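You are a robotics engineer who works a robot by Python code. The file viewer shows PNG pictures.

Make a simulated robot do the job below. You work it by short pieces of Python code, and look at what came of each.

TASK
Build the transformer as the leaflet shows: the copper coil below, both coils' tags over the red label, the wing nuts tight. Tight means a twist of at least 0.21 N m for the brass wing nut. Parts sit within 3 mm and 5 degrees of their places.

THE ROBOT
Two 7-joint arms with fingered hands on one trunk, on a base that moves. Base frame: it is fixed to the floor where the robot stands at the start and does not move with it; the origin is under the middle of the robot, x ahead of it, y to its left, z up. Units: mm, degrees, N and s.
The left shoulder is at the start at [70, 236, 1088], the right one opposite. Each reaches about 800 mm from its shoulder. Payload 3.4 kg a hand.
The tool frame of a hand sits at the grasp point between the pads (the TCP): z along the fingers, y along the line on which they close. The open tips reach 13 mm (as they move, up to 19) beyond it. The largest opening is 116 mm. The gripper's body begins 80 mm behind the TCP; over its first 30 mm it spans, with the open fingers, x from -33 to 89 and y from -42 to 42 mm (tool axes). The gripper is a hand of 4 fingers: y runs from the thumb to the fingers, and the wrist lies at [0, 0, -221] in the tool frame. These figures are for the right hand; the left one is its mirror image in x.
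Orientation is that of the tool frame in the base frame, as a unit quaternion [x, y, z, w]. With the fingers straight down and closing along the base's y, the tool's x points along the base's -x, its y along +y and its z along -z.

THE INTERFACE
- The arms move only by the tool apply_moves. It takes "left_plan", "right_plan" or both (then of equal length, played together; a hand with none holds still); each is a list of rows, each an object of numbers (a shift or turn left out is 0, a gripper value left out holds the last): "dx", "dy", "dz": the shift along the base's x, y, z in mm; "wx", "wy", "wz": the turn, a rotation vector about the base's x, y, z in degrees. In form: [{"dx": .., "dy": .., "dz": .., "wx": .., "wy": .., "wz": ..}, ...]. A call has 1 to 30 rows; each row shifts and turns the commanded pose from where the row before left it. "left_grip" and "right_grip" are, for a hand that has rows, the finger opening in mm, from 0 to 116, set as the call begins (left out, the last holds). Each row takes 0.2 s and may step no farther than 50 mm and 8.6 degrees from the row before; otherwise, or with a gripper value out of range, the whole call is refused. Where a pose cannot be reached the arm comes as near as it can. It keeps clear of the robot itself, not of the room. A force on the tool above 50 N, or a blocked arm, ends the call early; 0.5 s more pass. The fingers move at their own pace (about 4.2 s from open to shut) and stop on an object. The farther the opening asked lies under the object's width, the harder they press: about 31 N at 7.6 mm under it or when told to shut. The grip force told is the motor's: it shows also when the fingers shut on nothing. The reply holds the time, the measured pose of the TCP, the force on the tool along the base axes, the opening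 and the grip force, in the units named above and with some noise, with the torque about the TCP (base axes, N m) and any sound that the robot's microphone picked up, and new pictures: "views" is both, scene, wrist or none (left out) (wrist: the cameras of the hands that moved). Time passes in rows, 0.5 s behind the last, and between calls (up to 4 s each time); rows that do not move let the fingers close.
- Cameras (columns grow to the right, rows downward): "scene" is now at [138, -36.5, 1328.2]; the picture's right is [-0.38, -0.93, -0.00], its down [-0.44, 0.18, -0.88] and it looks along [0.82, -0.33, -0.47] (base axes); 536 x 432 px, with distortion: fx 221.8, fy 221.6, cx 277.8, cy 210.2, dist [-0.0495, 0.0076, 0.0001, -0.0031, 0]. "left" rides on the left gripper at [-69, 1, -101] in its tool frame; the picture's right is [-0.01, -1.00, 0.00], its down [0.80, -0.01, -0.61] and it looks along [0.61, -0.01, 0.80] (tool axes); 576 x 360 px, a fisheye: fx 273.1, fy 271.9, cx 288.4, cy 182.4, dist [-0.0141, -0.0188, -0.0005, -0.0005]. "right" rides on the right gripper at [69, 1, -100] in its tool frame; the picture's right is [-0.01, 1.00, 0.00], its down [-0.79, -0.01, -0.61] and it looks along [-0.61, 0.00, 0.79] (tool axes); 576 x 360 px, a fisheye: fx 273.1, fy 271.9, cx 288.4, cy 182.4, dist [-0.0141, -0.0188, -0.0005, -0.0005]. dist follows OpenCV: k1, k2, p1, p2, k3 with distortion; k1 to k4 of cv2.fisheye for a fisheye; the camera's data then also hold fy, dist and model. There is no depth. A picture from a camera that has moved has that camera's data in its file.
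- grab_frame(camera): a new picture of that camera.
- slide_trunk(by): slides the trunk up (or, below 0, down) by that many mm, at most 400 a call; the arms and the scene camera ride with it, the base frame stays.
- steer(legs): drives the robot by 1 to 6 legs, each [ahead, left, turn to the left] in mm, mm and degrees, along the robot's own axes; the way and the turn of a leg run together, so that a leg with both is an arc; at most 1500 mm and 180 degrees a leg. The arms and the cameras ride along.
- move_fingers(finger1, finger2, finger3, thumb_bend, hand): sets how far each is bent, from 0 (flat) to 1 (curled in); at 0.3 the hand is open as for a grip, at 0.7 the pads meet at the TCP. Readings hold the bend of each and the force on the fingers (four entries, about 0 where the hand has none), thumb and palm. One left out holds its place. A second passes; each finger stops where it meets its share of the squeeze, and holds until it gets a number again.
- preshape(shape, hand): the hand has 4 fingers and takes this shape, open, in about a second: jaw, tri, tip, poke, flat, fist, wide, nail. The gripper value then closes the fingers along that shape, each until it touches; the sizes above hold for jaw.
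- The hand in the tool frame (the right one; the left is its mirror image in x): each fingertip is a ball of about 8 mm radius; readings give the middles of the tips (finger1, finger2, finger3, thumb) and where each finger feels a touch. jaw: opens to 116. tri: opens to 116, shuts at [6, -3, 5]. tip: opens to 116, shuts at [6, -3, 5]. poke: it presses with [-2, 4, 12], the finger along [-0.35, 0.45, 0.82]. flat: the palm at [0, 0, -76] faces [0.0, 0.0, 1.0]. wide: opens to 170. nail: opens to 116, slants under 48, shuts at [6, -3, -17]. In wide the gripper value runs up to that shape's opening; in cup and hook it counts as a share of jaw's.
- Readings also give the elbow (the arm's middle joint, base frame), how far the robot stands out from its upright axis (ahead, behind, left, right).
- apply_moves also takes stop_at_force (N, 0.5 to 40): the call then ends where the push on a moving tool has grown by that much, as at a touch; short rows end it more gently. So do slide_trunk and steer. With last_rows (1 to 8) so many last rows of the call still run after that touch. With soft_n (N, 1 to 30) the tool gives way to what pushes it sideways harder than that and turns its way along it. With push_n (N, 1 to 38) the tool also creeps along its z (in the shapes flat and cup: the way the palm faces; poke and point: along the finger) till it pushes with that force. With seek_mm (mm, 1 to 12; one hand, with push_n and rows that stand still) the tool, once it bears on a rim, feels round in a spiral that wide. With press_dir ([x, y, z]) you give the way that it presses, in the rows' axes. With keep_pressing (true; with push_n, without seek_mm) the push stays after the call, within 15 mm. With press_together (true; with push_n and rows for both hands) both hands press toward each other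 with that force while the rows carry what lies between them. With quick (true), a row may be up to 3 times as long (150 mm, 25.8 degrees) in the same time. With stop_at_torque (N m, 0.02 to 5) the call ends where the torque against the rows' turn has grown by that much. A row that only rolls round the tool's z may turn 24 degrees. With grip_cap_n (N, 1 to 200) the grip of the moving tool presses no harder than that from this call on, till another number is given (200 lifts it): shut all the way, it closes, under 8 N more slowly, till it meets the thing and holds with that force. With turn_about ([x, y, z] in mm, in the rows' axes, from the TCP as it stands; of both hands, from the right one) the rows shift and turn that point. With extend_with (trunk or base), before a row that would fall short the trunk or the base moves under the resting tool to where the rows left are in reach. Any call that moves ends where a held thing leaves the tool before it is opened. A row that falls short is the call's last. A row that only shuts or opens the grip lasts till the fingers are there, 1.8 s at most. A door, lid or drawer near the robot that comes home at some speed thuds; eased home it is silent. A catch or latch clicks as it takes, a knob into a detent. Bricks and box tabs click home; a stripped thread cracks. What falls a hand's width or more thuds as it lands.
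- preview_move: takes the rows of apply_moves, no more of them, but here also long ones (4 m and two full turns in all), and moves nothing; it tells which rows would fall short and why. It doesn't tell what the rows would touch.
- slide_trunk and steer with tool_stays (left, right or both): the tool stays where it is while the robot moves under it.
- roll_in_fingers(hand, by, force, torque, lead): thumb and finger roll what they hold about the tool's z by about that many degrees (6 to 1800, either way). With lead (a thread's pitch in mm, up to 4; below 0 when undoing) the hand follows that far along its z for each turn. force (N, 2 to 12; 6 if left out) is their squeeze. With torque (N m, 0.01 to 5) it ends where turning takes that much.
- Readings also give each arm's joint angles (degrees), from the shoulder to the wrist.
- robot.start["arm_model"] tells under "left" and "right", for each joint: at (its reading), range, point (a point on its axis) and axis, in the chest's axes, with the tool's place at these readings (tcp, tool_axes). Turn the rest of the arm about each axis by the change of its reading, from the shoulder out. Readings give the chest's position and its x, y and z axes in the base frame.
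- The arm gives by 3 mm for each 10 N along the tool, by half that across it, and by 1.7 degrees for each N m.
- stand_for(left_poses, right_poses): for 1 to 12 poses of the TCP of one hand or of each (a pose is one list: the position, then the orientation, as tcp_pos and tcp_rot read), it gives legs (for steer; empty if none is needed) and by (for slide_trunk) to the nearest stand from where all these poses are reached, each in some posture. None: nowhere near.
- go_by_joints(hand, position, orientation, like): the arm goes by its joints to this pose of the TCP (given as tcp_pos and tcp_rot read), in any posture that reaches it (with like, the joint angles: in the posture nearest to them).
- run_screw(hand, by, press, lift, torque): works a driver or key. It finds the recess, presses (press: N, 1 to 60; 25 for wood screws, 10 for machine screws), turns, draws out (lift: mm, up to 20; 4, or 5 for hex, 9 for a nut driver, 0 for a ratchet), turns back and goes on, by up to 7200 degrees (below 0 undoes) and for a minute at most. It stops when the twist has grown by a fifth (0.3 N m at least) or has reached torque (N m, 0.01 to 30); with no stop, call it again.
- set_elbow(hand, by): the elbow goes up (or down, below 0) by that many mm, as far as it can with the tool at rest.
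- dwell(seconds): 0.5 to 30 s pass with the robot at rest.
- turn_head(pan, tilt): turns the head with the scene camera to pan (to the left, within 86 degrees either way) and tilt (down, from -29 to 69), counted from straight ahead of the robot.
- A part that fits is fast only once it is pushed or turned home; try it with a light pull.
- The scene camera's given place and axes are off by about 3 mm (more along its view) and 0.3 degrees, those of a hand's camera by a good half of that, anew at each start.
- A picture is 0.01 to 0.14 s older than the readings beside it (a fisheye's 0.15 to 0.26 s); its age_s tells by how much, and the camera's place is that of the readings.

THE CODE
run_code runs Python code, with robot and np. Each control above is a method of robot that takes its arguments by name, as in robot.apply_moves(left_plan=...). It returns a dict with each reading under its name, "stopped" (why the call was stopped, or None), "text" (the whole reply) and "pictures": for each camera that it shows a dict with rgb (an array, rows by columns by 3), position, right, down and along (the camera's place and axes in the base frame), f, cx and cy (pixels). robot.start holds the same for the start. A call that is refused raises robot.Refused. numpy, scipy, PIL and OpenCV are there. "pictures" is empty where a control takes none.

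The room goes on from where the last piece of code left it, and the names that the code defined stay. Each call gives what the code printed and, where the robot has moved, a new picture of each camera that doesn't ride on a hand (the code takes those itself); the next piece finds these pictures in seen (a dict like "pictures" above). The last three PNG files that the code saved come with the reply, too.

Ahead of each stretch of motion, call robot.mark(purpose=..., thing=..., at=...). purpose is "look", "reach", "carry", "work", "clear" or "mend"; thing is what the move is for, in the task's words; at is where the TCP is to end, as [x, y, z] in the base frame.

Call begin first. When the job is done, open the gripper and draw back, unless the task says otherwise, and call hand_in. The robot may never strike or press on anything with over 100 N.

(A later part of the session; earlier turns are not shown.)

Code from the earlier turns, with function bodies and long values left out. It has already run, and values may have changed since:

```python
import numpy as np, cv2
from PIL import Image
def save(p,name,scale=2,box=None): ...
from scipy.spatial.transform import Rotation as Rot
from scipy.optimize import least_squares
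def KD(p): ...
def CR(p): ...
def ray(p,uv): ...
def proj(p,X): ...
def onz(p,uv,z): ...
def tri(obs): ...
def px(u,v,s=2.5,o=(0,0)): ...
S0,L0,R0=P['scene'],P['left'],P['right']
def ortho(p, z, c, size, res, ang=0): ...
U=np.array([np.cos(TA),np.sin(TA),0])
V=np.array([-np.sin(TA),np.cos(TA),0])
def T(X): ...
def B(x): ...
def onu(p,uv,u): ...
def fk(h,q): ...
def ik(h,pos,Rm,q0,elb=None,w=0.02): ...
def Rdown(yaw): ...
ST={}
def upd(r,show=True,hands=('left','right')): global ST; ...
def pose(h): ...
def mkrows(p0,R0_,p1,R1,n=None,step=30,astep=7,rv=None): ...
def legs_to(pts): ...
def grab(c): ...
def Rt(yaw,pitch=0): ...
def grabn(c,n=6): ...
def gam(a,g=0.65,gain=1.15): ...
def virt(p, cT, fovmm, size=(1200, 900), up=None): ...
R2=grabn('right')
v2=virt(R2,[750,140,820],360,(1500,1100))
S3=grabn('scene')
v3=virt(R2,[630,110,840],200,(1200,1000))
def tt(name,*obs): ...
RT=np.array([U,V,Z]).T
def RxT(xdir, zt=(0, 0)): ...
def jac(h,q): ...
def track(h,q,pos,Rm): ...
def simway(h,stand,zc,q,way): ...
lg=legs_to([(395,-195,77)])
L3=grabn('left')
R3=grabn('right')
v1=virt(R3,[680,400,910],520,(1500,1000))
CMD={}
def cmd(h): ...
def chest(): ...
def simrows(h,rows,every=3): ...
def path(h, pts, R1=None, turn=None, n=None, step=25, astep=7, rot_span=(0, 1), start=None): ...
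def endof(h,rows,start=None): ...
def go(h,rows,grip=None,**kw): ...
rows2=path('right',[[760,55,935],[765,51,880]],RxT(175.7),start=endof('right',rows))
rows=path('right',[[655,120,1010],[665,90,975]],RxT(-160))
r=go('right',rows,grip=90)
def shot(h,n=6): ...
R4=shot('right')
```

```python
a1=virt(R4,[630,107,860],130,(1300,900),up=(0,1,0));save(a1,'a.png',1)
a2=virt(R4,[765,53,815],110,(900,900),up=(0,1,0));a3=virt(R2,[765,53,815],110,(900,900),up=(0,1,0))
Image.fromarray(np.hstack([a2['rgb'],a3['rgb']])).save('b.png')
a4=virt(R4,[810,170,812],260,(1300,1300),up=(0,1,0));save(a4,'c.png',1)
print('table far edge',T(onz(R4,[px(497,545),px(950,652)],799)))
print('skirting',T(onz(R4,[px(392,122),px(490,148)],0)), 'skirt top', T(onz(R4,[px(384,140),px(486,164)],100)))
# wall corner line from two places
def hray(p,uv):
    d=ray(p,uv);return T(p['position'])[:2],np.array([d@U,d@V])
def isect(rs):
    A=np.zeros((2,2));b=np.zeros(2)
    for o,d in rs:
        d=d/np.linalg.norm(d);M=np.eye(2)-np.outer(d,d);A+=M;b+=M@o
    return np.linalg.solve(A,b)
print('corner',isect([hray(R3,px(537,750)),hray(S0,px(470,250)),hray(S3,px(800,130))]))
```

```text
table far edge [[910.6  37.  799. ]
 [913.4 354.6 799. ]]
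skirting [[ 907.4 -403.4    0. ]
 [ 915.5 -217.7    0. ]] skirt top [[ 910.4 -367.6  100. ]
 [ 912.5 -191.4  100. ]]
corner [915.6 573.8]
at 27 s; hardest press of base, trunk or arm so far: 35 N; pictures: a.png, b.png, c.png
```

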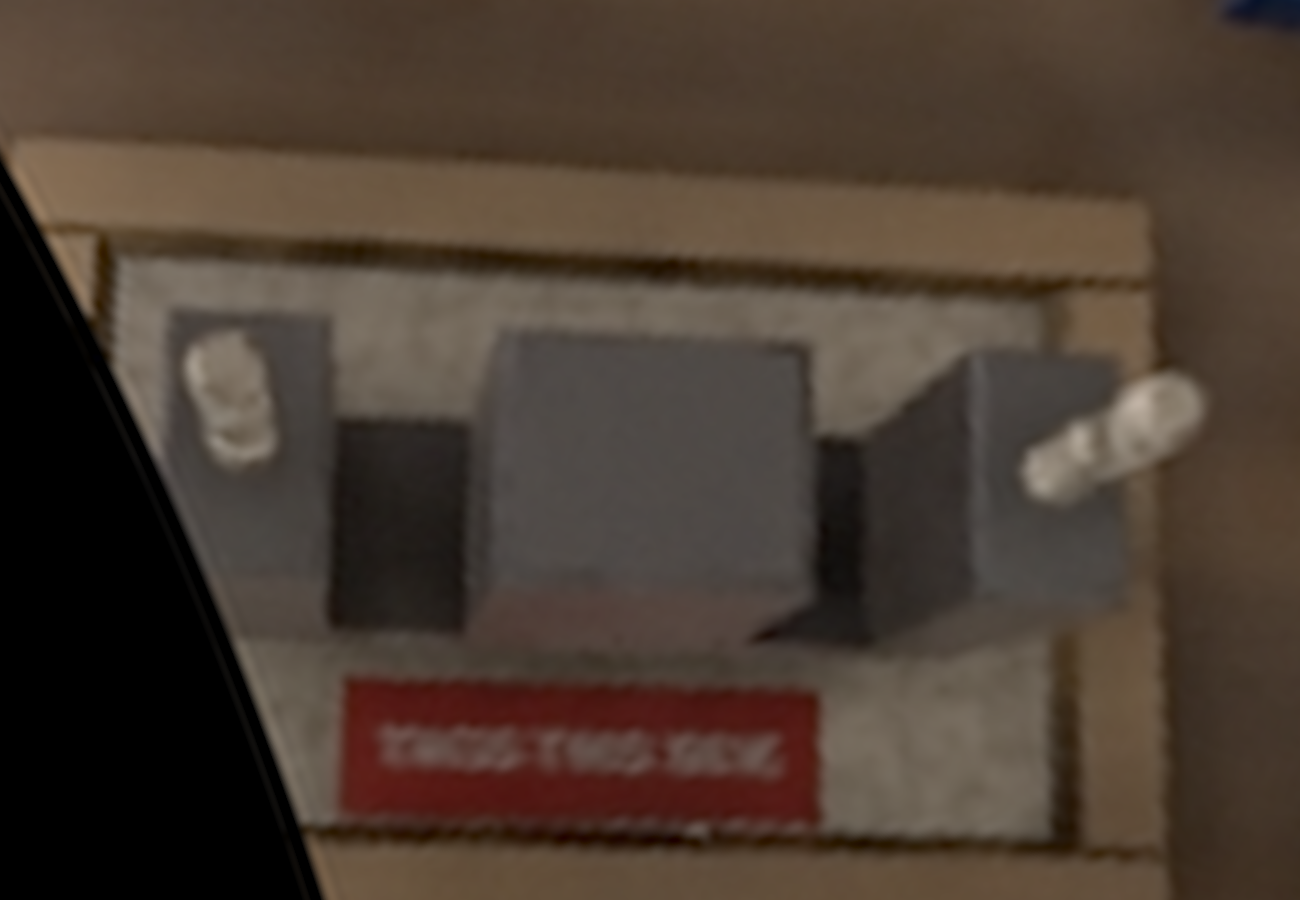

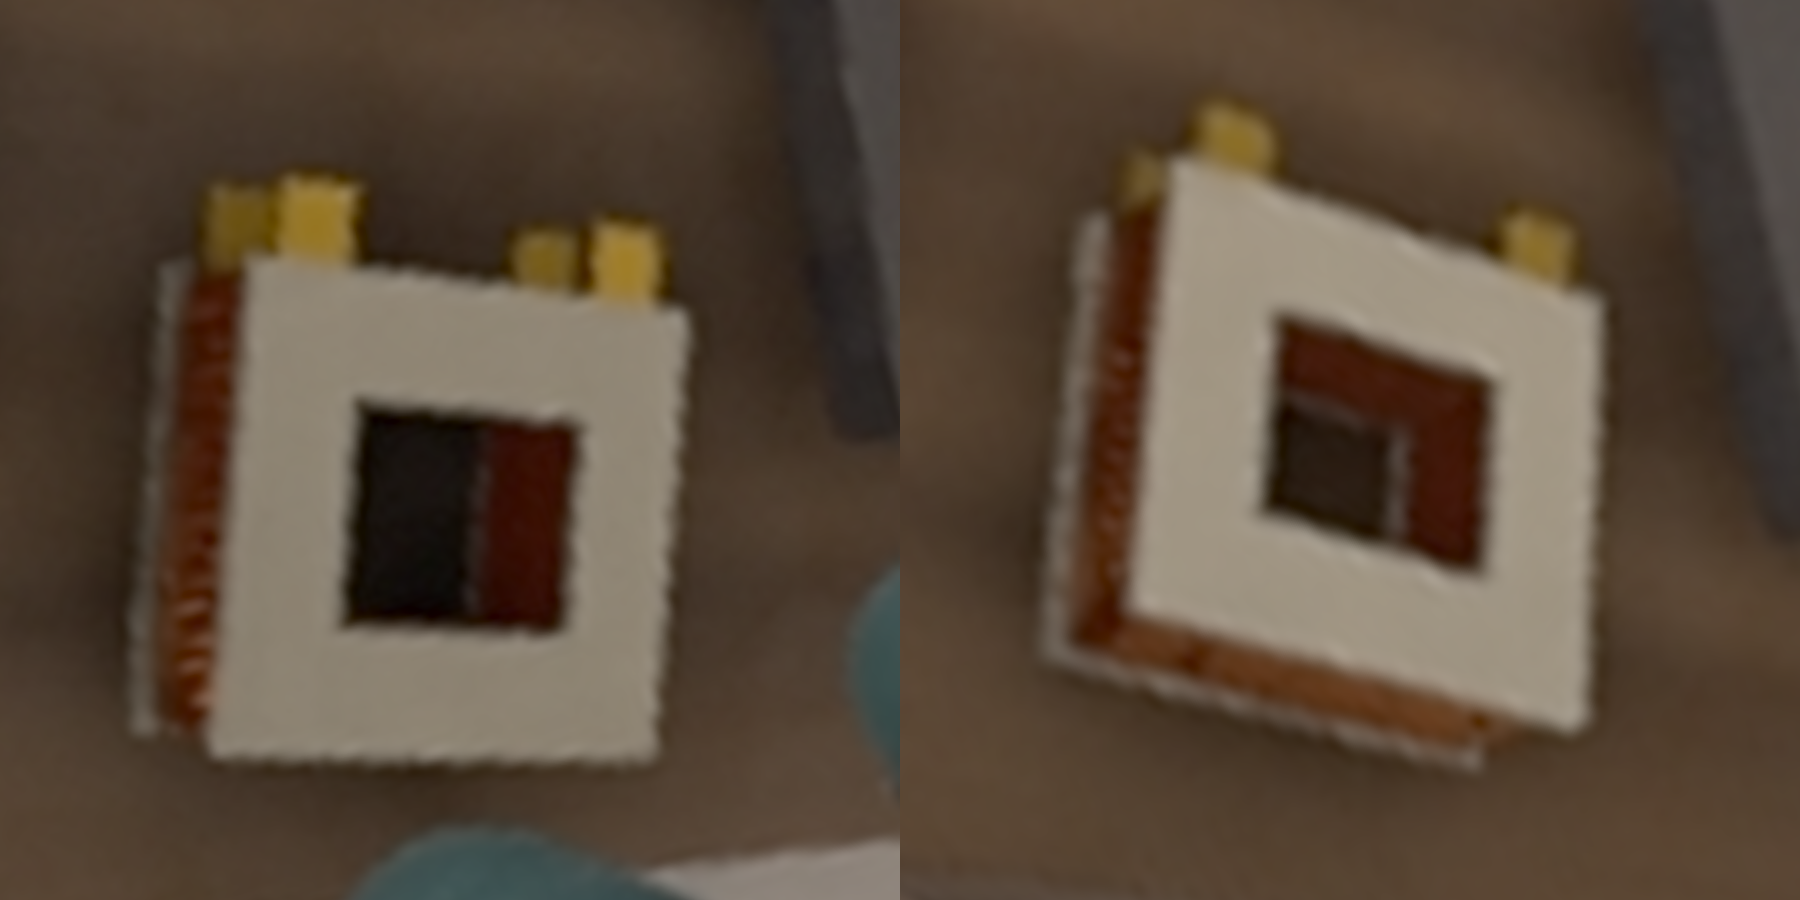

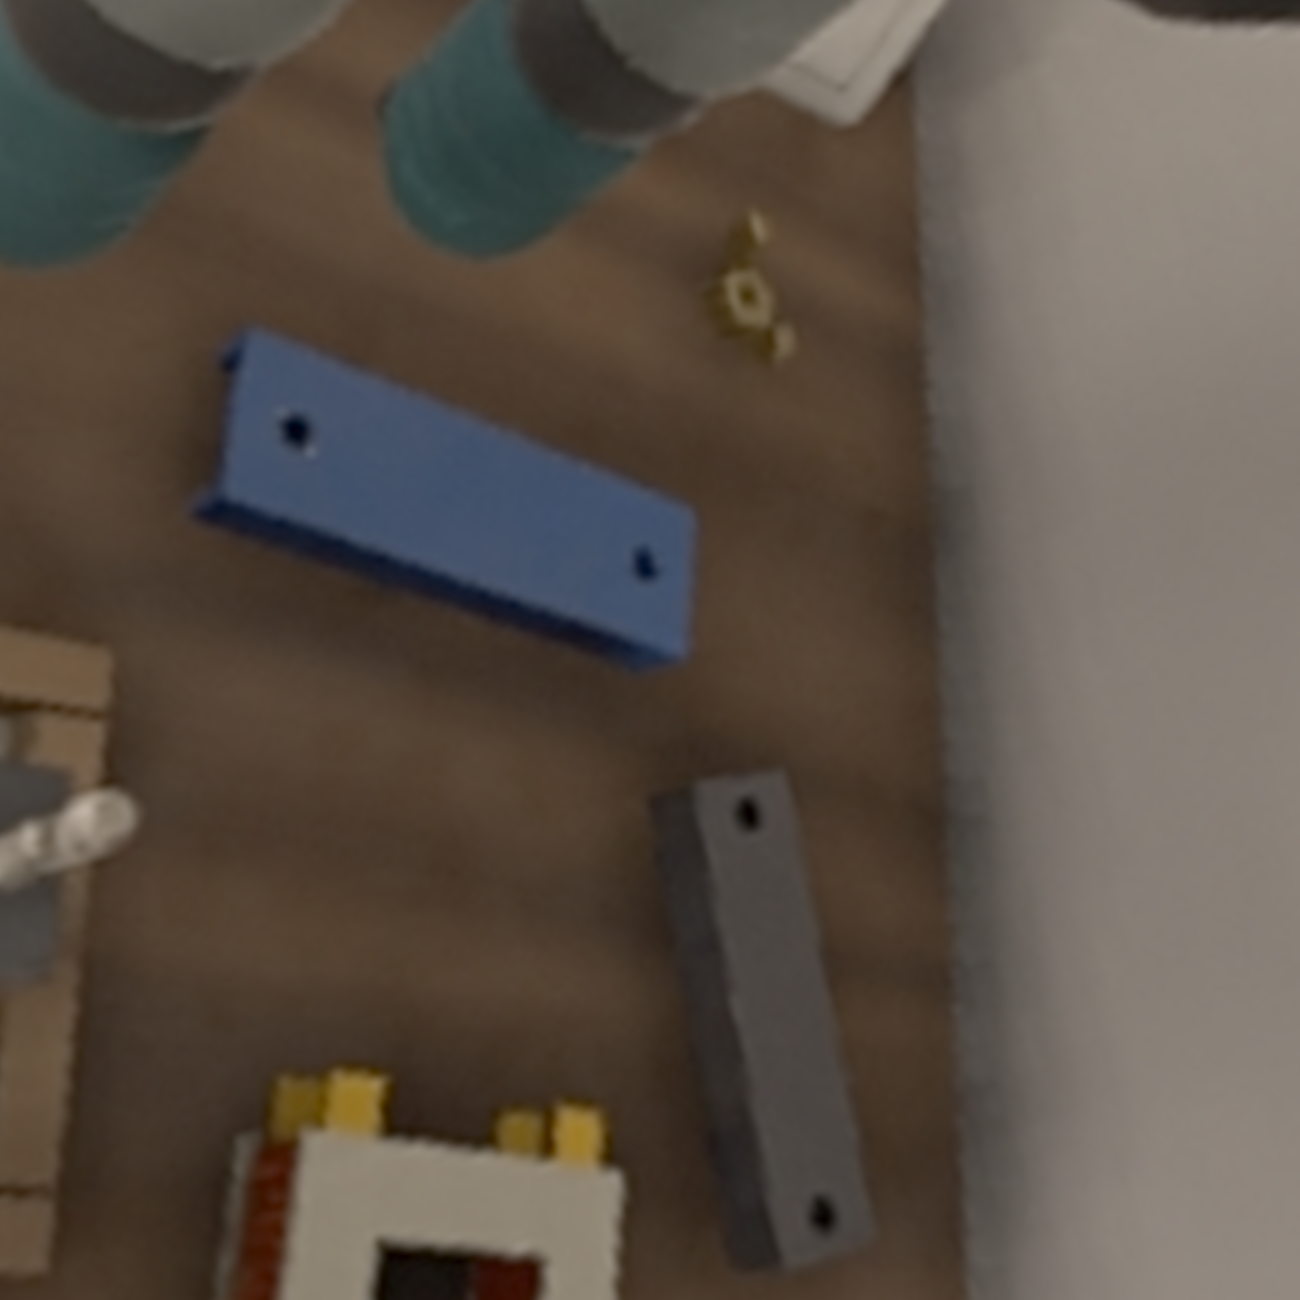

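```python
from scipy.ndimage import map_coordinates, gaussian_filter
def Rz(a): return Rot.from_euler('z',a,degrees=True).as_matrix()
def seg(a,b,n=10,m=0.1):
    a=np.array(a,float);b=np.array(b,float);t=np.linspace(m,1-m,n)[:,None];d=(b-a)/np.linalg.norm(b-a)
    return np.hstack([a+(b-a)*t,np.tile(d,(n,1))])
def rect(x0,x1,y0,y1,z,nx=10,ny=10): return [seg((x0,y0,z),(x1,y0,z),nx),seg((x0,y1,z),(x1,y1,z),nx),seg((x0,y0,z),(x0,y1,z),ny),seg((x1,y0,z),(x1,y1,z),ny)]
def circ(x,y,z,r,n=12,a0=0,a1=360):
    a=np.radians(np.linspace(a0,a1,n,endpoint=(a1-a0<360)));return np.c_[x+r*np.cos(a),y+r*np.sin(a),np.full(n,z),-np.sin(a),np.cos(a),np.zeros(n)]
# origin of each model: middle of its top face
DIM=dict(cW=48,cD=12.5,ca=15,cb=33,cH=62.5,cwin=47,s=40.3,sr=3.2,sH=36,lw=30,l0=18.5,l1=36,
         kx=31.5,ky=29,hx=16.3,hy=13.6,kH=23,t0=18.5,t1=27.5,ty=38.5,tz=3,
         yL=48,yD=13,yH=15,yr=3.2,bL=52,bD=17.5,bH=14,br=3.2)
def m_core(d,c):
    E=rect(-d['ca'],d['ca'],-d['cD'],d['cD'],0)+rect(d['cb'],d['cW'],-d['cD'],d['cD'],0,5,8)+rect(-d['cW'],-d['cb'],-d['cD'],d['cD'],0,5,8)
    E+=rect(-d['lw'],d['lw'],-d['l1'],-d['l0'],-d['cH'],14,6)[1:]
    E+=[seg((-d['cW'],-d['cD'],-d['cH']),(d['cW'],-d['cD'],-d['cH']),16)]
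    for sx in(-1,1):
        a=np.degrees(np.arctan2(-c[1],sx*d['s']-c[0]))
        E.append(circ(sx*d['s'],0,d['sH'],d['sr'],9,a-80,a+80))
        for k in(-90,90):
            o=np.array([sx*d['s']+d['sr']*np.cos(np.radians(a+k)),d['sr']*np.sin(np.radians(a+k))])
            E.append(seg((*o,0),(*o,d['sH']),10))
    Bx=[(-d['ca'],d['ca'],-d['cD'],d['cD'],-d['cH'],0),(d['cb'],d['cW'],-d['cD'],d['cD'],-d['cH'],0),(-d['cW'],-d['cb'],-d['cD'],d['cD'],-d['cH'],0),(-d['cW'],d['cW'],-d['cD'],d['cD'],-d['cH'],-d['cwin'])]
    Bx+=[(sx*d['s']-2.4,sx*d['s']+2.4,-2.4,2.4,0,d['sH']) for sx in(-1,1)]
    return np.vstack(E),Bx
def m_coil(d,c):
    E=rect(-d['kx'],d['kx'],-d['ky'],d['ky'],0,14,14)+rect(-d['hx'],d['hx'],-d['hy'],d['hy'],0,8,8)+rect(-d['kx'],d['kx'],-d['ky'],d['ky'],-d['kH'],6,6)
    for sx in(-1,1): E+=rect(sx*d['t0'],sx*d['t1'],d['ky']+2,d['ty'],-d['tz'],3,3)[1:]
    Bx=[(-d['kx'],d['kx'],d['hy'],d['ky'],-d['kH'],0),(-d['kx'],d['kx'],-d['ky'],-d['hy'],-d['kH'],0),(d['hx'],d['kx'],-d['ky'],d['ky'],-d['kH'],0),(-d['kx'],-d['hx'],-d['ky'],d['ky'],-d['kH'],0)]
    Bx+=[(min(sx*d['t0'],sx*d['t1']),max(sx*d['t0'],sx*d['t1']),d['ky'],d['ty'],-d['kH']+d['tz'],-d['tz']) for sx in(-1,1)]
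    return np.vstack(E),Bx
def m_bar(k):
    def f(d,c):
        L,D,H,r=d[k+'L'],d[k+'D'],d[k+'H'],d[k+'r']
        E=rect(-L,L,-D,D,0,20,8)+rect(-L,L,-D,D,-H,12,5)[:(4 if k=='y' else 2)]+[circ(sx*d['s'],0,0,r) for sx in(-1,1)]
        return np.vstack(E),[(-L,L,-D,D,-H,0)]
    return f
MOD=dict(core=m_core,coil=m_coil,yoke=m_bar('y'),blue=m_bar('b'))
# pose: u,v,z,yaw,rx,ry in table frame
OBJ=dict(core=['core',np.array([628.5,107,865,0.4,0,0.])],cu=['coil',np.array([764,50.5,822,-4.3,0,0.])],yoke=['yoke',np.array([844,108,815,104.4,0,0.])],blue=['blue',np.array([768,198,814,-3.8,0,0.])],ye=['coil',np.array([315,247,823,3.5,0,0.])])
MOUNT=dict(left=np.zeros(6),right=np.zeros(6),scene=np.zeros(6))
VIEW={}
def addview(name,p,cam,objs,sp=0.3,sa=0.08,occ=()): VIEW[name]=dict(p=p,cam=cam,objs=list(objs),occ=list(occ),d=np.zeros(6),sp=sp,sa=sa)
def corr(p,m,d=np.zeros(6)):
    R=CR(p);R2_=R@Rot.from_rotvec(m[3:]+d[3:],degrees=True).as_matrix();q=dict(p)
    q['position']=p['position']+R@m[:3]+RT@d[:3];q['right'],q['down'],q['along']=R2_.T;return q
def vcam(n): v=VIEW[n];return corr(v['p'],MOUNT[v['cam']],v['d'])
def oR(ps): return RT@Rot.from_rotvec([ps[4],ps[5],0],degrees=True).as_matrix()@Rz(ps[3])
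def oedges(kind,ps,d,cpos):
    R=oR(ps);o=B(ps[:3]);E,Bx=MOD[kind](d,R.T@(cpos-o));return E[:,:3]@R.T+o,E[:,3:]@R.T,[(R,o,b) for b in Bx]
def hidden(X,c,boxes,sh=0.3):
    hid=np.zeros(len(X),bool)
    for R,o,b in boxes:
        lo=np.array(b[0::2])+sh;hi=np.array(b[1::2])-sh;a=(X-o)@R;dd=(c-o)@R-a;dd[np.abs(dd)<1e-9]=1e-9
        t0=(lo-a)/dd;t1=(hi-a)/dd;tn=np.minimum(t0,t1).max(1);tf=np.maximum(t0,t1).min(1);hid|=(tn<tf)&(tf>0)&(tn<1)
    return hid
def fingerhid(X,p):
    hid=np.zeros(len(X),bool)
    if 'tips' not in p: return hid
    c=p['position'];d=X-c;L=np.linalg.norm(d,axis=1);d/=L[:,None]
    for t in p['tips']:
        s=np.sign(t[1]);kn=np.array([t[0],s*min(58,abs(t[1])*0.45+36),-38]);bs=np.array([t[0],s*30,-80])
        for a,b,rr in((t,kn,(9.5,13)),(kn,bs,(13,14))):
            for f in np.linspace(0,1,10):
                Q=p['tcp']+p['R']@(a+(b-a)*f)-c;al=d@Q;hid|=(np.linalg.norm(Q-al[:,None]*d,axis=1)<rr[0]+(rr[1]-rr[0])*f)&(al<L+5)
    return hid
def findedges(n,rng_=2.5):
    v=VIEW[n];p=vcam(n);im=v['p'].get('f32',v['p']['rgb'].astype(np.float32));out={}
    ed={o:oedges(OBJ[o][0],OBJ[o][1],DIM,p['position']) for o in v['objs']+v['occ']};boxes=sum([e[2] for e in ed.values()],[])
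    for o in v['objs']:
        X,Tn,_=ed[o];uv=proj(p,X);t=proj(p,X+0.2*Tn)-uv;t/=np.linalg.norm(t,axis=1)[:,None]+1e-12;nn=np.c_[-t[:,1],t[:,0]]
        ok=~hidden(X,p['position'],boxes)&~fingerhid(X,p)&(uv[:,0]>4)&(uv[:,0]<im.shape[1]-5)&(uv[:,1]>4)&(uv[:,1]<im.shape[0]-5)&(np.hypot(uv[:,0]-288,uv[:,1]-180)<282)
        s=np.arange(-rng_-1,rng_+1.01,0.125);prof=0
        for k in(-1,-.5,0,.5,1):
            g=uv[:,None]+k*t[:,None]+s[None,:,None]*nn[:,None]
            prof=prof+np.stack([map_coordinates(im[...,c],[g[...,1],g[...,0]],order=1,mode='nearest') for c in range(3)],-1)/5
        G=np.linalg.norm(prof[:,12:]-prof[:,:-12],axis=2);sc=s[6:-6];k=(G*np.exp(-sc**2/(2*(1.2*rng_)**2))).argmax(1);off=np.zeros(len(X));mag=G[np.arange(len(X)),k]
        for i in range(len(X)):
            m=np.abs(sc-sc[k[i]])<1.3;w=np.clip(G[i]-0.6*G[i][m].max(),0,None)*m;off[i]=(w@sc)/(w.sum()+1e-9)
        ok&=(mag>7)&(np.abs(off)<rng_)
        out[o]=(np.where(ok)[0],(uv+off[:,None]*nn)[ok],nn[ok],np.clip(mag[ok]/25,0.3,1))
    return out
def fit(views,objs,dims=(),mounts=(),pts=(),ranges=(3,2,1.5),tilt=(),vd=True,prior={},verbose=True):
    for rg in ranges:
        obs={n:findedges(n,rg) for n in views}
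        nd={o:(6 if o in tilt else 4) for o in objs}
        x0=np.concatenate([OBJ[o][1][:nd[o]] for o in objs]+[[DIM[k] for k in dims]]+[MOUNT[m] for m in mounts]+([VIEW[n]['d'] for n in views] if vd else []))
        D0=np.array([DIM[k] for k in dims],float)
        def put(x):
            i=0
            for o in objs: OBJ[o][1][:nd[o]]=x[i:i+nd[o]];i+=nd[o]
            for k in dims: DIM[k]=float(x[i]);i+=1
            for m in mounts: MOUNT[m]=x[i:i+6].copy();i+=6
            if vd:
                for n in views: VIEW[n]['d']=x[i:i+6].copy();i+=6
        def res(x,rep=False):
            put(x);R_=[]
            for n in views:
                p=vcam(n);v=VIEW[n]
                for o,(idx,uv,nn,w) in obs[n].items():
                    X=oedges(OBJ[o][0],OBJ[o][1],DIM,p['position'])[0][idx];e=((proj(p,X)-uv)*nn).sum(1) if len(idx) else np.zeros(0)
                    if rep and len(idx): print('   ',n,o,len(idx),'med px %.2f'%np.median(np.abs(e)),end=';')
                    e=e/0.35;R_.append(0.6*w*np.sign(e)*np.sqrt(2*np.log1p(e*e/2)))
                if vd:R_.append(v['d']/np.r_[[v['sp']]*3,[v['sa']]*3])
                if rep: print(' d',np.round(v['d'],2).tolist())
            for m in mounts:R_.append(MOUNT[m]/np.r_[1.3,1.3,2,.15,.15,.15])
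            R_.append((np.array([DIM[k] for k in dims])-D0)/3)
            for o,(mu,sg) in prior.items():R_.append((OBJ[o][1]-mu)/np.array(sg))
            for f in pts:R_.append(np.ravel(f()))
            return np.concatenate(R_)
        s=least_squares(res,x0,x_scale=1.0,diff_step=None,max_nfev=12);put(s.x)
    if verbose:
        res(s.x,True);sd=np.sqrt(np.diag(np.linalg.pinv(s.jac.T@s.jac)));i=0
        for o in objs: print(o,np.round(OBJ[o][1],2).tolist(),'+-',np.round(sd[i:i+nd[o]],2).tolist());i+=nd[o]
        if dims:print({k:round(DIM[k],2) for k in dims})
        i+=len(dims)
        for m in mounts: print('mount',m,np.round(MOUNT[m],2).tolist(),'+-',np.round(sd[i:i+6],2).tolist());i+=6
def overlay(n,cT,fov,size=(1200,900),up=(0,1,0),objs=None):
    p=vcam(n);q=virt(p,cT,fov,size,up);im=q['rgb'].copy();v=VIEW[n]
    ed={o:oedges(OBJ[o][0],OBJ[o][1],DIM,p['position']) for o in (objs or v['objs']+v['occ'])};boxes=sum([e[2] for e in ed.values()],[])
    for o,(X,_,_) in ed.items():
        for uv in proj(q,X[~hidden(X,p['position'],boxes)&~fingerhid(X,p)]):
            if np.abs(uv).max()<5000: cv2.circle(im,(int(round(uv[0])),int(round(uv[1]))),2,(0,255,0),-1)
    return im
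addview('R2',R2,'right',['core','cu','yoke','blue'],sp=1,sa=.12);addview('R3',R3,'right',['yoke','blue'],sp=.7);addview('R4',R4,'right',['core','cu','yoke','blue'])
tt('leg',(a1,(503,331)),(v3,(481,385)));tt('leg',(a1,(813,597)),(v3,(716,456)));tt('cu',(a2,(245,260)),(a3,(272,155)));tt('cu',(a2,(657,762)),(a3,(688,735)))
tt('yh',(a4,(748,813)),(v2,(976,398)));tt('yh',(a4,(823,1214)),(v2,(1254,524)));tt('bh',(a4,(296,430)),(v2,(531,472)));tt('bh',(a4,(645,564)),(v2,(783,352)))
import time;t0=time.time()
fit(['R2','R3','R4'],['core','cu','yoke','blue'],ranges=(3,2))
fit(['R2','R3','R4'],['core','cu','yoke','blue'],dims=[k for k in DIM if k not in('cwin','l1','tz')],mounts=['right'],ranges=(2,1.5));print(time.time()-t0)
Image.fromarray(overlay('R4',[720,120,830],330,(1500,1100))).save('a.png');Image.fromarray(overlay('R2',[720,120,830],330,(1500,1100))).save('b.png')
```

```text
leg [613.7 116.8 869.5] [9.7, 5.9]
leg [643.3  91.5 870. ] [11.3, 7.1]
cu [727.4  75.2 834.7] [5.5, 5.2]
cu [784.4  15.5 833.7] [11.3, 11.7]
yh [818.7 134.8 832.2] [4.5, 3.4]
yh [838.5  62.6 829.9] [8.6, 6.8]
bh [720.6 186.9 829.9] [4.1, 2.7]
bh [792.6 178.4 833.3] [2.7, 2.0]
    R2 core 169 med px 0.43;    R2 cu 118 med px 0.12;    R2 yoke 85 med px 0.15;    R2 blue 92 med px 0.19; d [1.27, -1.63, -2.0, 0.11, 0.05, 0.23]
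    R3 yoke 26 med px 0.22;    R3 blue 80 med px 0.30; d [0.34, -0.29, -0.49, 0.01, -0.04, 0.05]
    R4 core 127 med px 0.34;    R4 cu 60 med px 0.14;    R4 yoke 52 med px 0.38;    R4 blue 31 med px 1.31; d [-0.18, 0.2, 0.27, -0.08, 0.06, -0.03]
core [630.06, 107.29, 859.68, -0.75, 0.0, 0.0] +- [0.36, 0.38, 0.5, 0.18]
cu [764.43, 48.79, 819.96, -5.04, 0.0, 0.0] +- [0.59, 0.58, 0.83, 0.29]
yoke [847.25, 109.0, 808.42, 103.55, 0.0, 0.0] +- [0.98, 0.62, 1.15, 0.4]
blue [770.53, 199.7, 807.49, -4.05, 0.0, 0.0] +- [0.63, 0.67, 0.91, 0.24]
    R2 core 168 med px 0.21;    R2 cu 118 med px 0.12;    R2 yoke 82 med px 0.10;    R2 blue 92 med px 0.16; d [-0.11, -0.65, -1.67, 0.02, 0.01, 0.26]
    R3 yoke 26 med px 0.08;    R3 blue 79 med px 0.08; d [0.29, 0.25, -0.28, -0.02, -0.02, 0.03]
    R4 core 157 med px 0.19;    R4 cu 60 med px 0.12;    R4 yoke 52 med px 0.39;    R4 blue 36 med px 0.79; d [-0.04, 0.01, 0.2, -0.06, -0.02, -0.12]
core [628.28, 104.07, 865.45, -0.95, 0.0, 0.0] +- [0.8, 0.92, 2.09, 0.2]
cu [762.51, 46.61, 823.04, -5.54, 0.0, 0.0] +- [1.82, 1.32, 3.03, 0.31]
yoke [845.19, 106.4, 812.12, 103.14, 0.0, 0.0] +- [1.87, 1.19, 2.62, 0.39]
blue [769.47, 196.98, 811.29, -4.27, 0.0, 0.0] +- [1.39, 1.44, 2.61, 0.26]
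{'cW': 48.19, 'cD': 12.91, 'ca': 15.92, 'cb': 31.75, 'cH': 60.7, 's': 39.97, 'sr': 2.96, 'sH': 34.15, 'lw': 29.77, 'l0': 17.61, 'kx': 31.59, 'ky': 28.92, 'hx': 16.13, 'hy': 13.28, 'kH': 22.96, 't0': 17.65, 't1': 27.19, 'ty': 38.69, 'yL': 48.32, 'yD': 13.5, 'yH': 15.63, 'yr': 3.18, 'bL': 52.64, 'bD': 17.03, 'bH': 11.74, 'br': 3.09}
mount right [-0.3, -1.51, -3.61, -0.27, -0.11, 0.1] +- [0.87, 1.12, 1.23, 0.11, 0.12, 0.12]
9.648079872131348
at 27 s; hardest press of base, trunk or arm so far: 35 N; pictures: a.png, b.png
```

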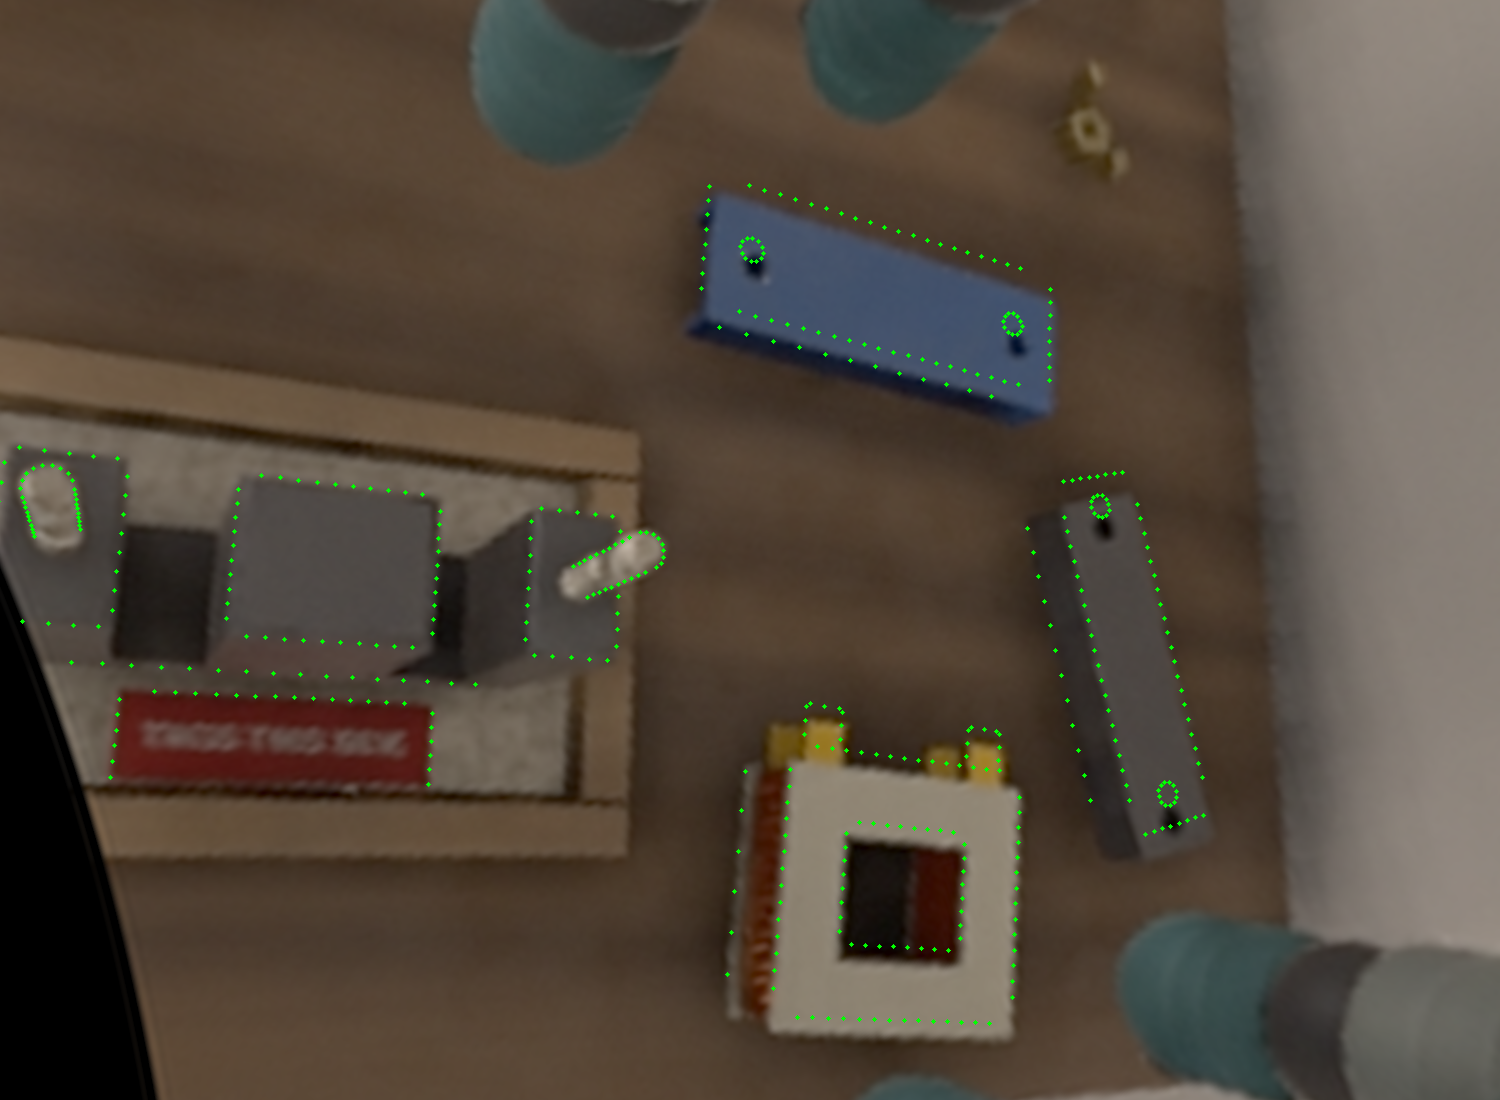

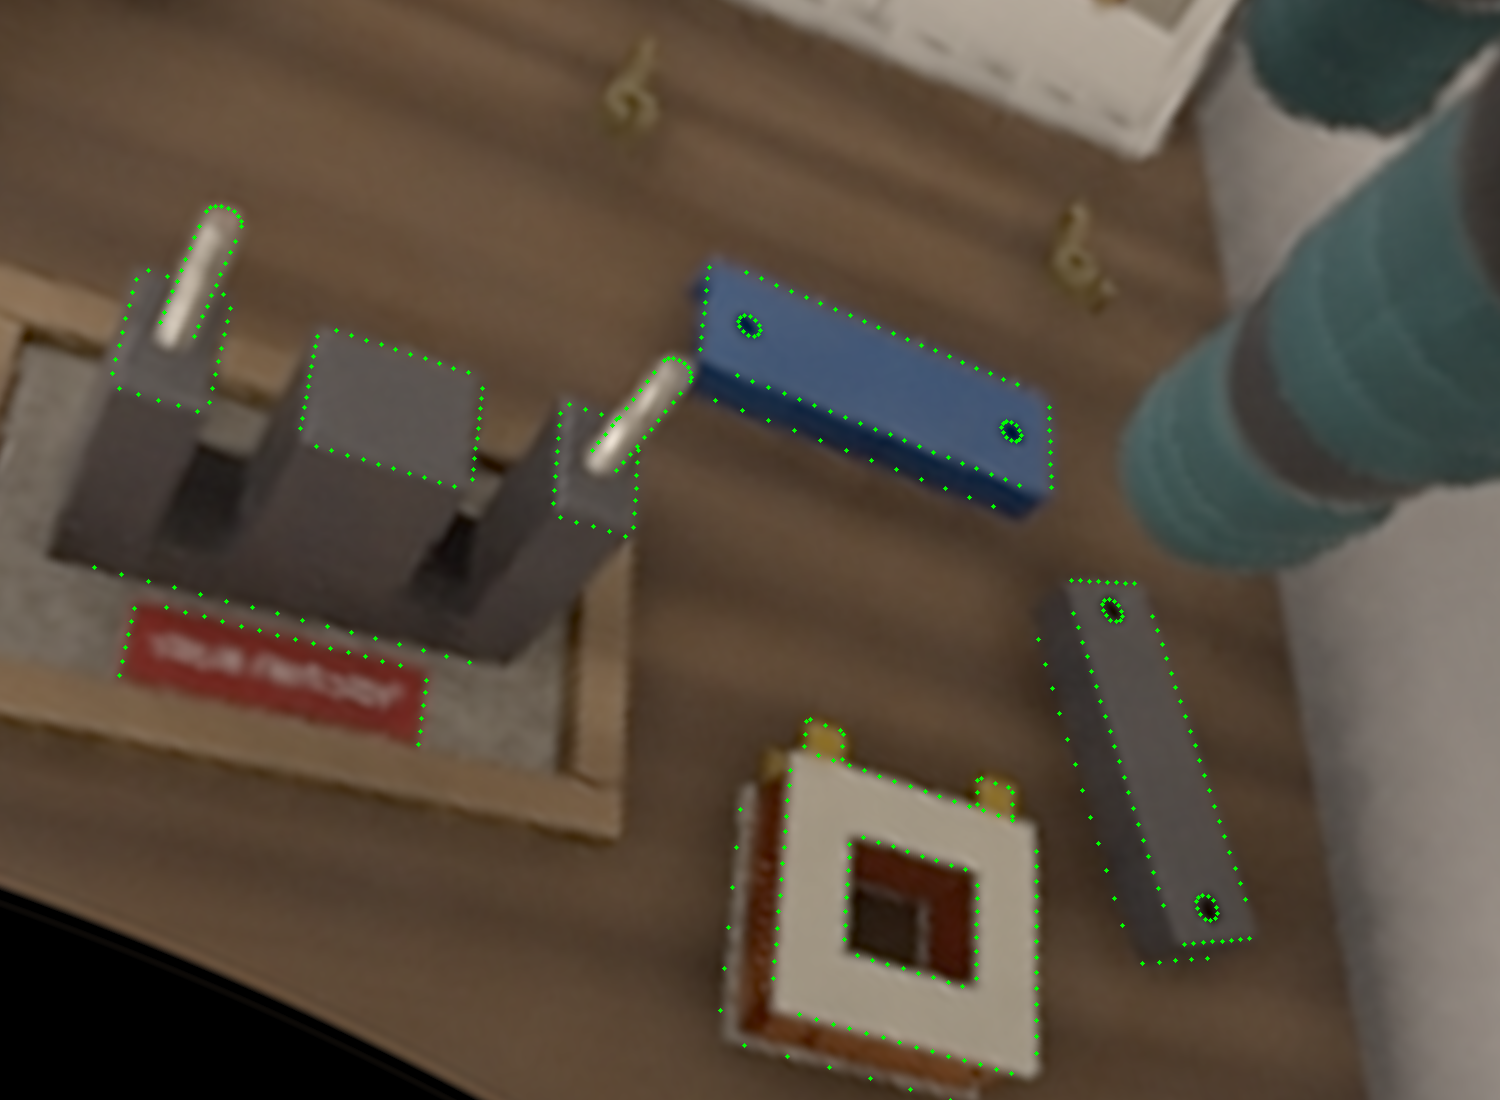

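```python
R5=shot('right')
print(T(R5['position']),T(R4['position']),Rot.from_matrix(CR(R5)@CR(R4).T).as_rotvec(degrees=True).round(2).tolist())
g=lambda p:cv2.cvtColor(p['f32'],cv2.COLOR_RGB2GRAY)[100:230,200:370]
print(cv2.phaseCorrelate(g(R4),g(R5)))
rr=robot.grab_frame(camera='right');print(rr['text'],rr['taken'])
```

```text
[ 602.3   68.5 1074.6] [ 602.3   68.5 1074.6] [0.0, 0.0, 0.0]
((-0.005343830043997855, 0.4999264339352152), 0.9998812896037789)
taken
at 27 s; hardest press of base, trunk or arm so far: 35 N; pictures: none, as the robot has not moved
```

```python
MOUNT['right'][:]=0
for n in VIEW: VIEW[n]['d'][:]=0;VIEW[n]['sa']=.6;VIEW[n]['sp']=1.5
VIEW['R4']['d'][3:]=CR(R4).T@np.array([0,0,1.5])
OBJ['core'][1][:4]=[628.5,107,865,0];OBJ['cu'][1][:4]=[764,50.5,822,-4.3];OBJ['yoke'][1][:4]=[844,108,815,104.4];OBJ['blue'][1][:4]=[769,199,812,-3.8]
fit(['R2','R3','R4'],['core','cu','yoke','blue'],ranges=(4,3,2),verbose=False)
ALLD=[k for k in DIM if k not in('cwin','l1','tz')]
def ontable(objs=('cu','yoke','blue')):
    def f():
        z=np.array([OBJ[o][1][2]-DIM[dict(coil='kH',yoke='yH',blue='bH')[OBJ[o][0]]] for o in objs]);return (z-z.mean())/0.4
    return f
fit(['R2','R3','R4'],['core','cu','yoke','blue'],dims=ALLD,mounts=['right'],ranges=(2,1.5),pts=[ontable()])
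for n in VIEW: print(n,(RT.T@CR(VIEW[n]['p'])@VIEW[n]['d'][3:]).round(2).tolist())
Image.fromarray(overlay('R4',[720,120,830],330,(1500,1100))).save('a.png');Image.fromarray(overlay('R3',[720,220,830],330,(1500,900))).save('b.png')
for p in [R4]:
    print(p['R'].T@(p['position']-p['tcp']),(p['R'].T@CR(p)).T.round(4).tolist())
```

```text
R2 core 170 med px 0.16;    R2 cu 118 med px 0.10;    R2 yoke 82 med px 0.09;    R2 blue 92 med px 0.11; d [-0.13, -0.22, -0.14, 0.28, -0.23, 0.31]
    R3 yoke 26 med px 0.09;    R3 blue 81 med px 0.08; d [0.5, -0.06, -0.48, 0.08, -0.38, 0.31]
    R4 core 155 med px 0.16;    R4 cu 112 med px 0.11;    R4 yoke 79 med px 0.12;    R4 blue 92 med px 0.08; d [-0.37, 0.28, 0.62, -0.26, 0.6, -0.67]
core [629.43, 106.73, 862.47, -0.16, 0.0, 0.0] +- [1.65, 1.99, 2.98, 0.37]
cu [764.69, 47.76, 820.44, -5.1, 0.0, 0.0] +- [2.26, 1.95, 3.38, 0.4]
yoke [845.39, 105.79, 812.12, 103.74, 0.0, 0.0] +- [3.1, 2.48, 3.57, 0.45]
blue [769.93, 196.85, 809.82, -4.52, 0.0, 0.0] +- [2.59, 2.99, 3.6, 0.38]
{'cW': 48.65, 'cD': 13.05, 'ca': 16.06, 'cb': 32.01, 'cH': 62.8, 's': 40.24, 'sr': 2.98, 'sH': 34.57, 'lw': 30.19, 'l0': 17.53, 'kx': 31.75, 'ky': 28.94, 'hx': 16.2, 'hy': 13.36, 'kH': 23.54, 't0': 17.72, 't1': 27.29, 'ty': 38.54, 'yL': 48.18, 'yD': 13.24, 'yH': 15.28, 'yr': 3.24, 'bL': 52.59, 'bD': 16.96, 'bH': 13.05, 'br': 3.03}
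mount right [-0.02, -0.33, -0.86, 0.01, -0.0, -0.0] +- [1.16, 1.22, 1.67, 0.14, 0.15, 0.14]
R2 [-0.25, 0.19, -0.35]
R3 [-0.07, 0.09, -0.49]
R4 [0.15, -0.22, 0.9]
[ 67.    1.4 -99. ] [[-0.0099, 1.0, -0.0], [-0.7946, -0.0079, -0.6071], [-0.6071, -0.006, 0.7946]]
at 27 s; hardest press of base, trunk or arm so far: 35 N; pictures: a.png, b.png
```

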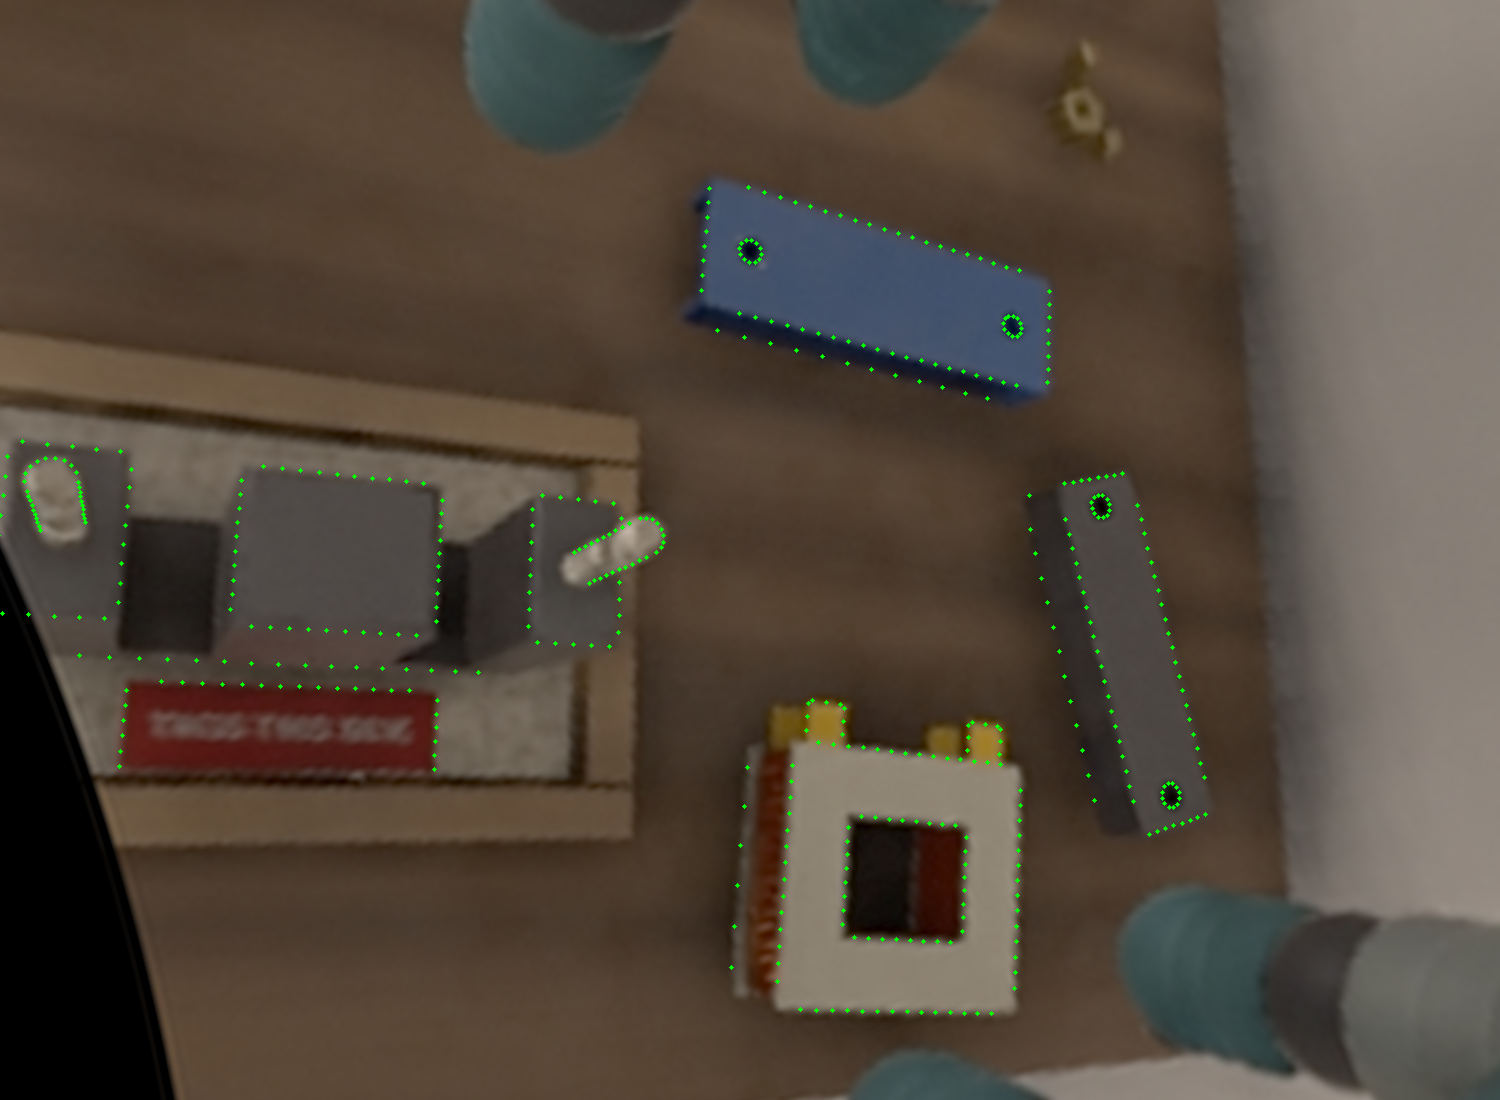

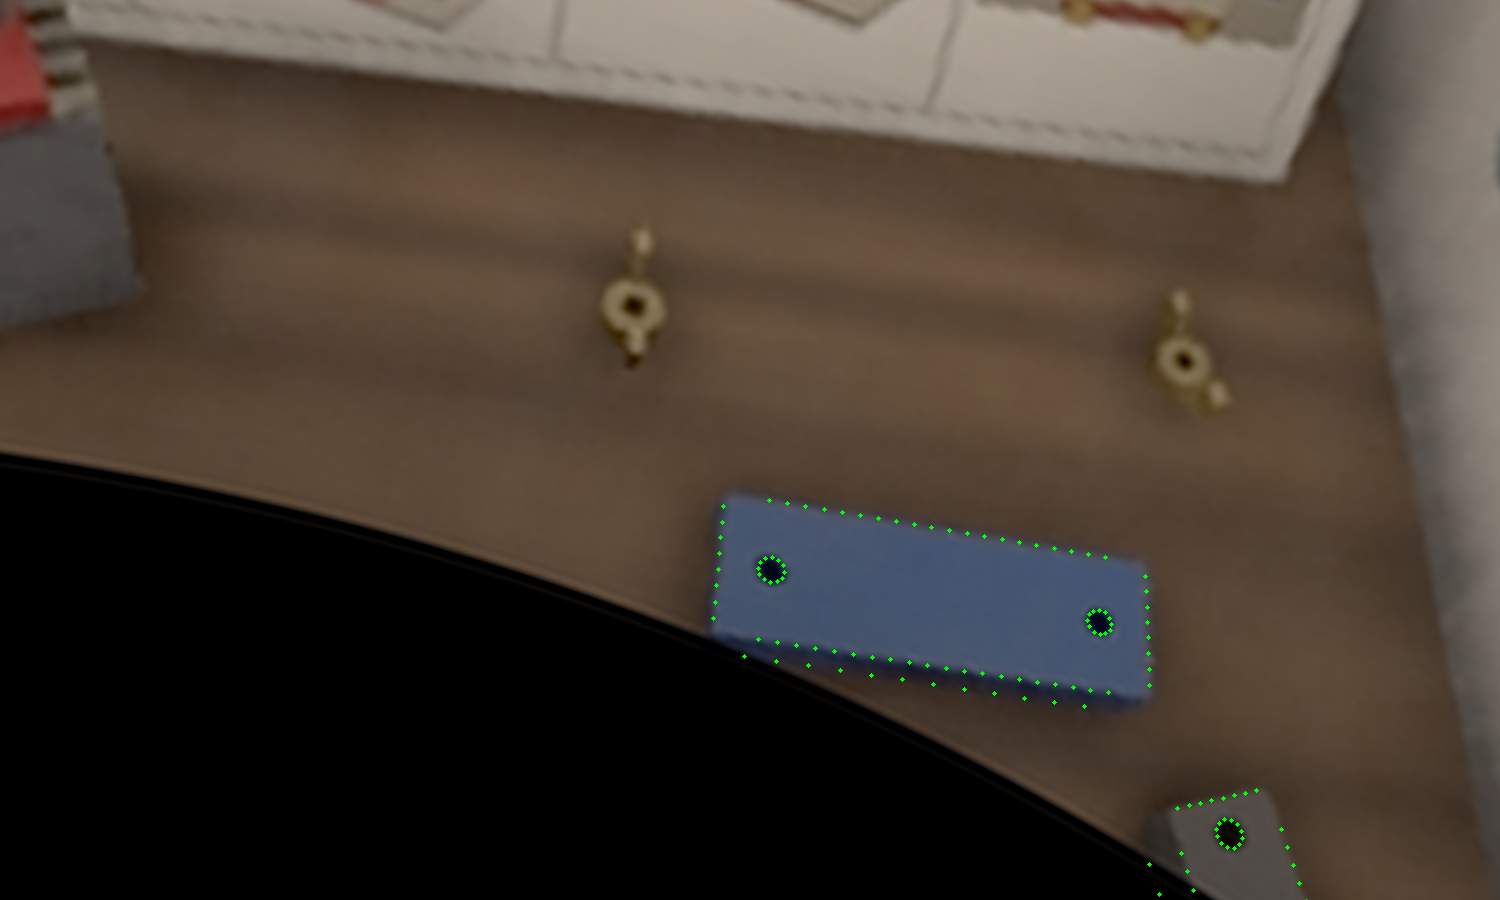

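```python
r=upd(robot.dwell(seconds=0.5),hands=('right',))
R5=shot('right');L3=shot('left')
print(R5['R'].T@(R5['position']-R5['tcp']),T(R5['position']), L3['R'].T@(L3['position']-L3['tcp']))
addview('R5',R5,'right',['core','cu','yoke','blue'],sp=.5,sa=.6)
for n in('R2','R3'):VIEW[n]['sa']=.15
VIEW['R4']['sa']=2
fit(['R5'],[],ranges=(5,3,2))
fit(['R2','R3','R4','R5'],['core','cu','yoke','blue'],dims=ALLD,mounts=['right'],ranges=(2,1.5),pts=[ontable()])
for n in VIEW: print(n,(RT.T@CR(VIEW[n]['p'])@VIEW[n]['d'][3:]).round(2).tolist())
```

```text
t 27.8 stopped: None | base [534.2, -576.3, 53.6] chest [533.6, -577.0, 1316.4] out [476.0, 263.0, 523.0, 490.0]
  right T [666.   90.5 975.8] xdir -159.4 z [0.004, -0.0] F [0.4, 0.1, -0.3] M [0.0, 0.0, -0.02] w 89.6 g 0.0
     q [  11.5   44.2  -30.9  130.8   46.3 -108.9   17.3] elbow T [ 829.5 -157.6 1120.3] ff [0.0, 0.1, 0.0, 0.0, 0.1, 0.0]
  >> hardest press of base, trunk or arm so far: 35 N
  >> stops so far: 1
[ 67.    1.7 -99.1] [ 602.3   68.6 1074.6] [ -69.1    0.6 -100.4]
    R5 core 161 med px 0.20;    R5 cu 112 med px 0.12;    R5 yoke 84 med px 0.15;    R5 blue 92 med px 0.08; d [-0.02, 0.5, -0.4, 0.32, -0.44, 0.17]
    R2 core 168 med px 0.16;    R2 cu 118 med px 0.11;    R2 yoke 82 med px 0.08;    R2 blue 92 med px 0.13; d [0.43, -0.54, -0.3, 0.09, 0.02, 0.0]
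    R3 yoke 26 med px 0.09;    R3 blue 81 med px 0.10; d [0.38, 0.07, 0.03, -0.01, -0.03, 0.02]
    R4 core 157 med px 0.16;    R4 cu 112 med px 0.11;    R4 yoke 79 med px 0.11;    R4 blue 92 med px 0.07; d [-0.31, -0.27, 1.02, -0.46, 0.86, -0.98]
    R5 core 162 med px 0.16;    R5 cu 112 med px 0.12;    R5 yoke 84 med px 0.14;    R5 blue 92 med px 0.06; d [-0.05, 0.08, -0.08, 0.1, -0.21, -0.15]
core [629.29, 106.27, 863.87, 0.34, 0.0, 0.0] +- [1.11, 1.28, 2.41, 0.22]
cu [764.65, 48.41, 822.0, -4.74, 0.0, 0.0] +- [1.67, 1.25, 2.7, 0.26]
yoke [844.77, 106.82, 813.95, 104.1, 0.0, 0.0] +- [2.34, 1.57, 2.86, 0.3]
blue [768.86, 197.1, 811.72, -4.11, 0.0, 0.0] +- [1.8, 2.03, 2.89, 0.23]
{'cW': 48.34, 'cD': 13.0, 'ca': 16.01, 'cb': 31.95, 'cH': 62.57, 's': 40.18, 'sr': 3.0, 'sH': 34.09, 'lw': 30.07, 'l0': 17.44, 'kx': 31.71, 'ky': 28.86, 'hx': 16.21, 'hy': 13.33, 'kH': 23.15, 't0': 17.68, 't1': 27.23, 'ty': 38.43, 'yL': 48.13, 'yD': 13.22, 'yH': 15.2, 'yr': 3.18, 'bL': 52.44, 'bD': 16.9, 'bH': 13.02, 'br': 2.99}
mount right [-0.11, -0.51, -1.24, 0.08, -0.02, 0.01] +- [1.02, 1.16, 1.44, 0.12, 0.14, 0.12]
R2 [-0.08, 0.03, 0.02]
R3 [0.01, 0.0, -0.04]
R4 [0.24, -0.4, 1.3]
R5 [-0.27, 0.01, -0.01]
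at 28 s; hardest press of base, trunk or arm so far: 35 N; pictures: scene
```

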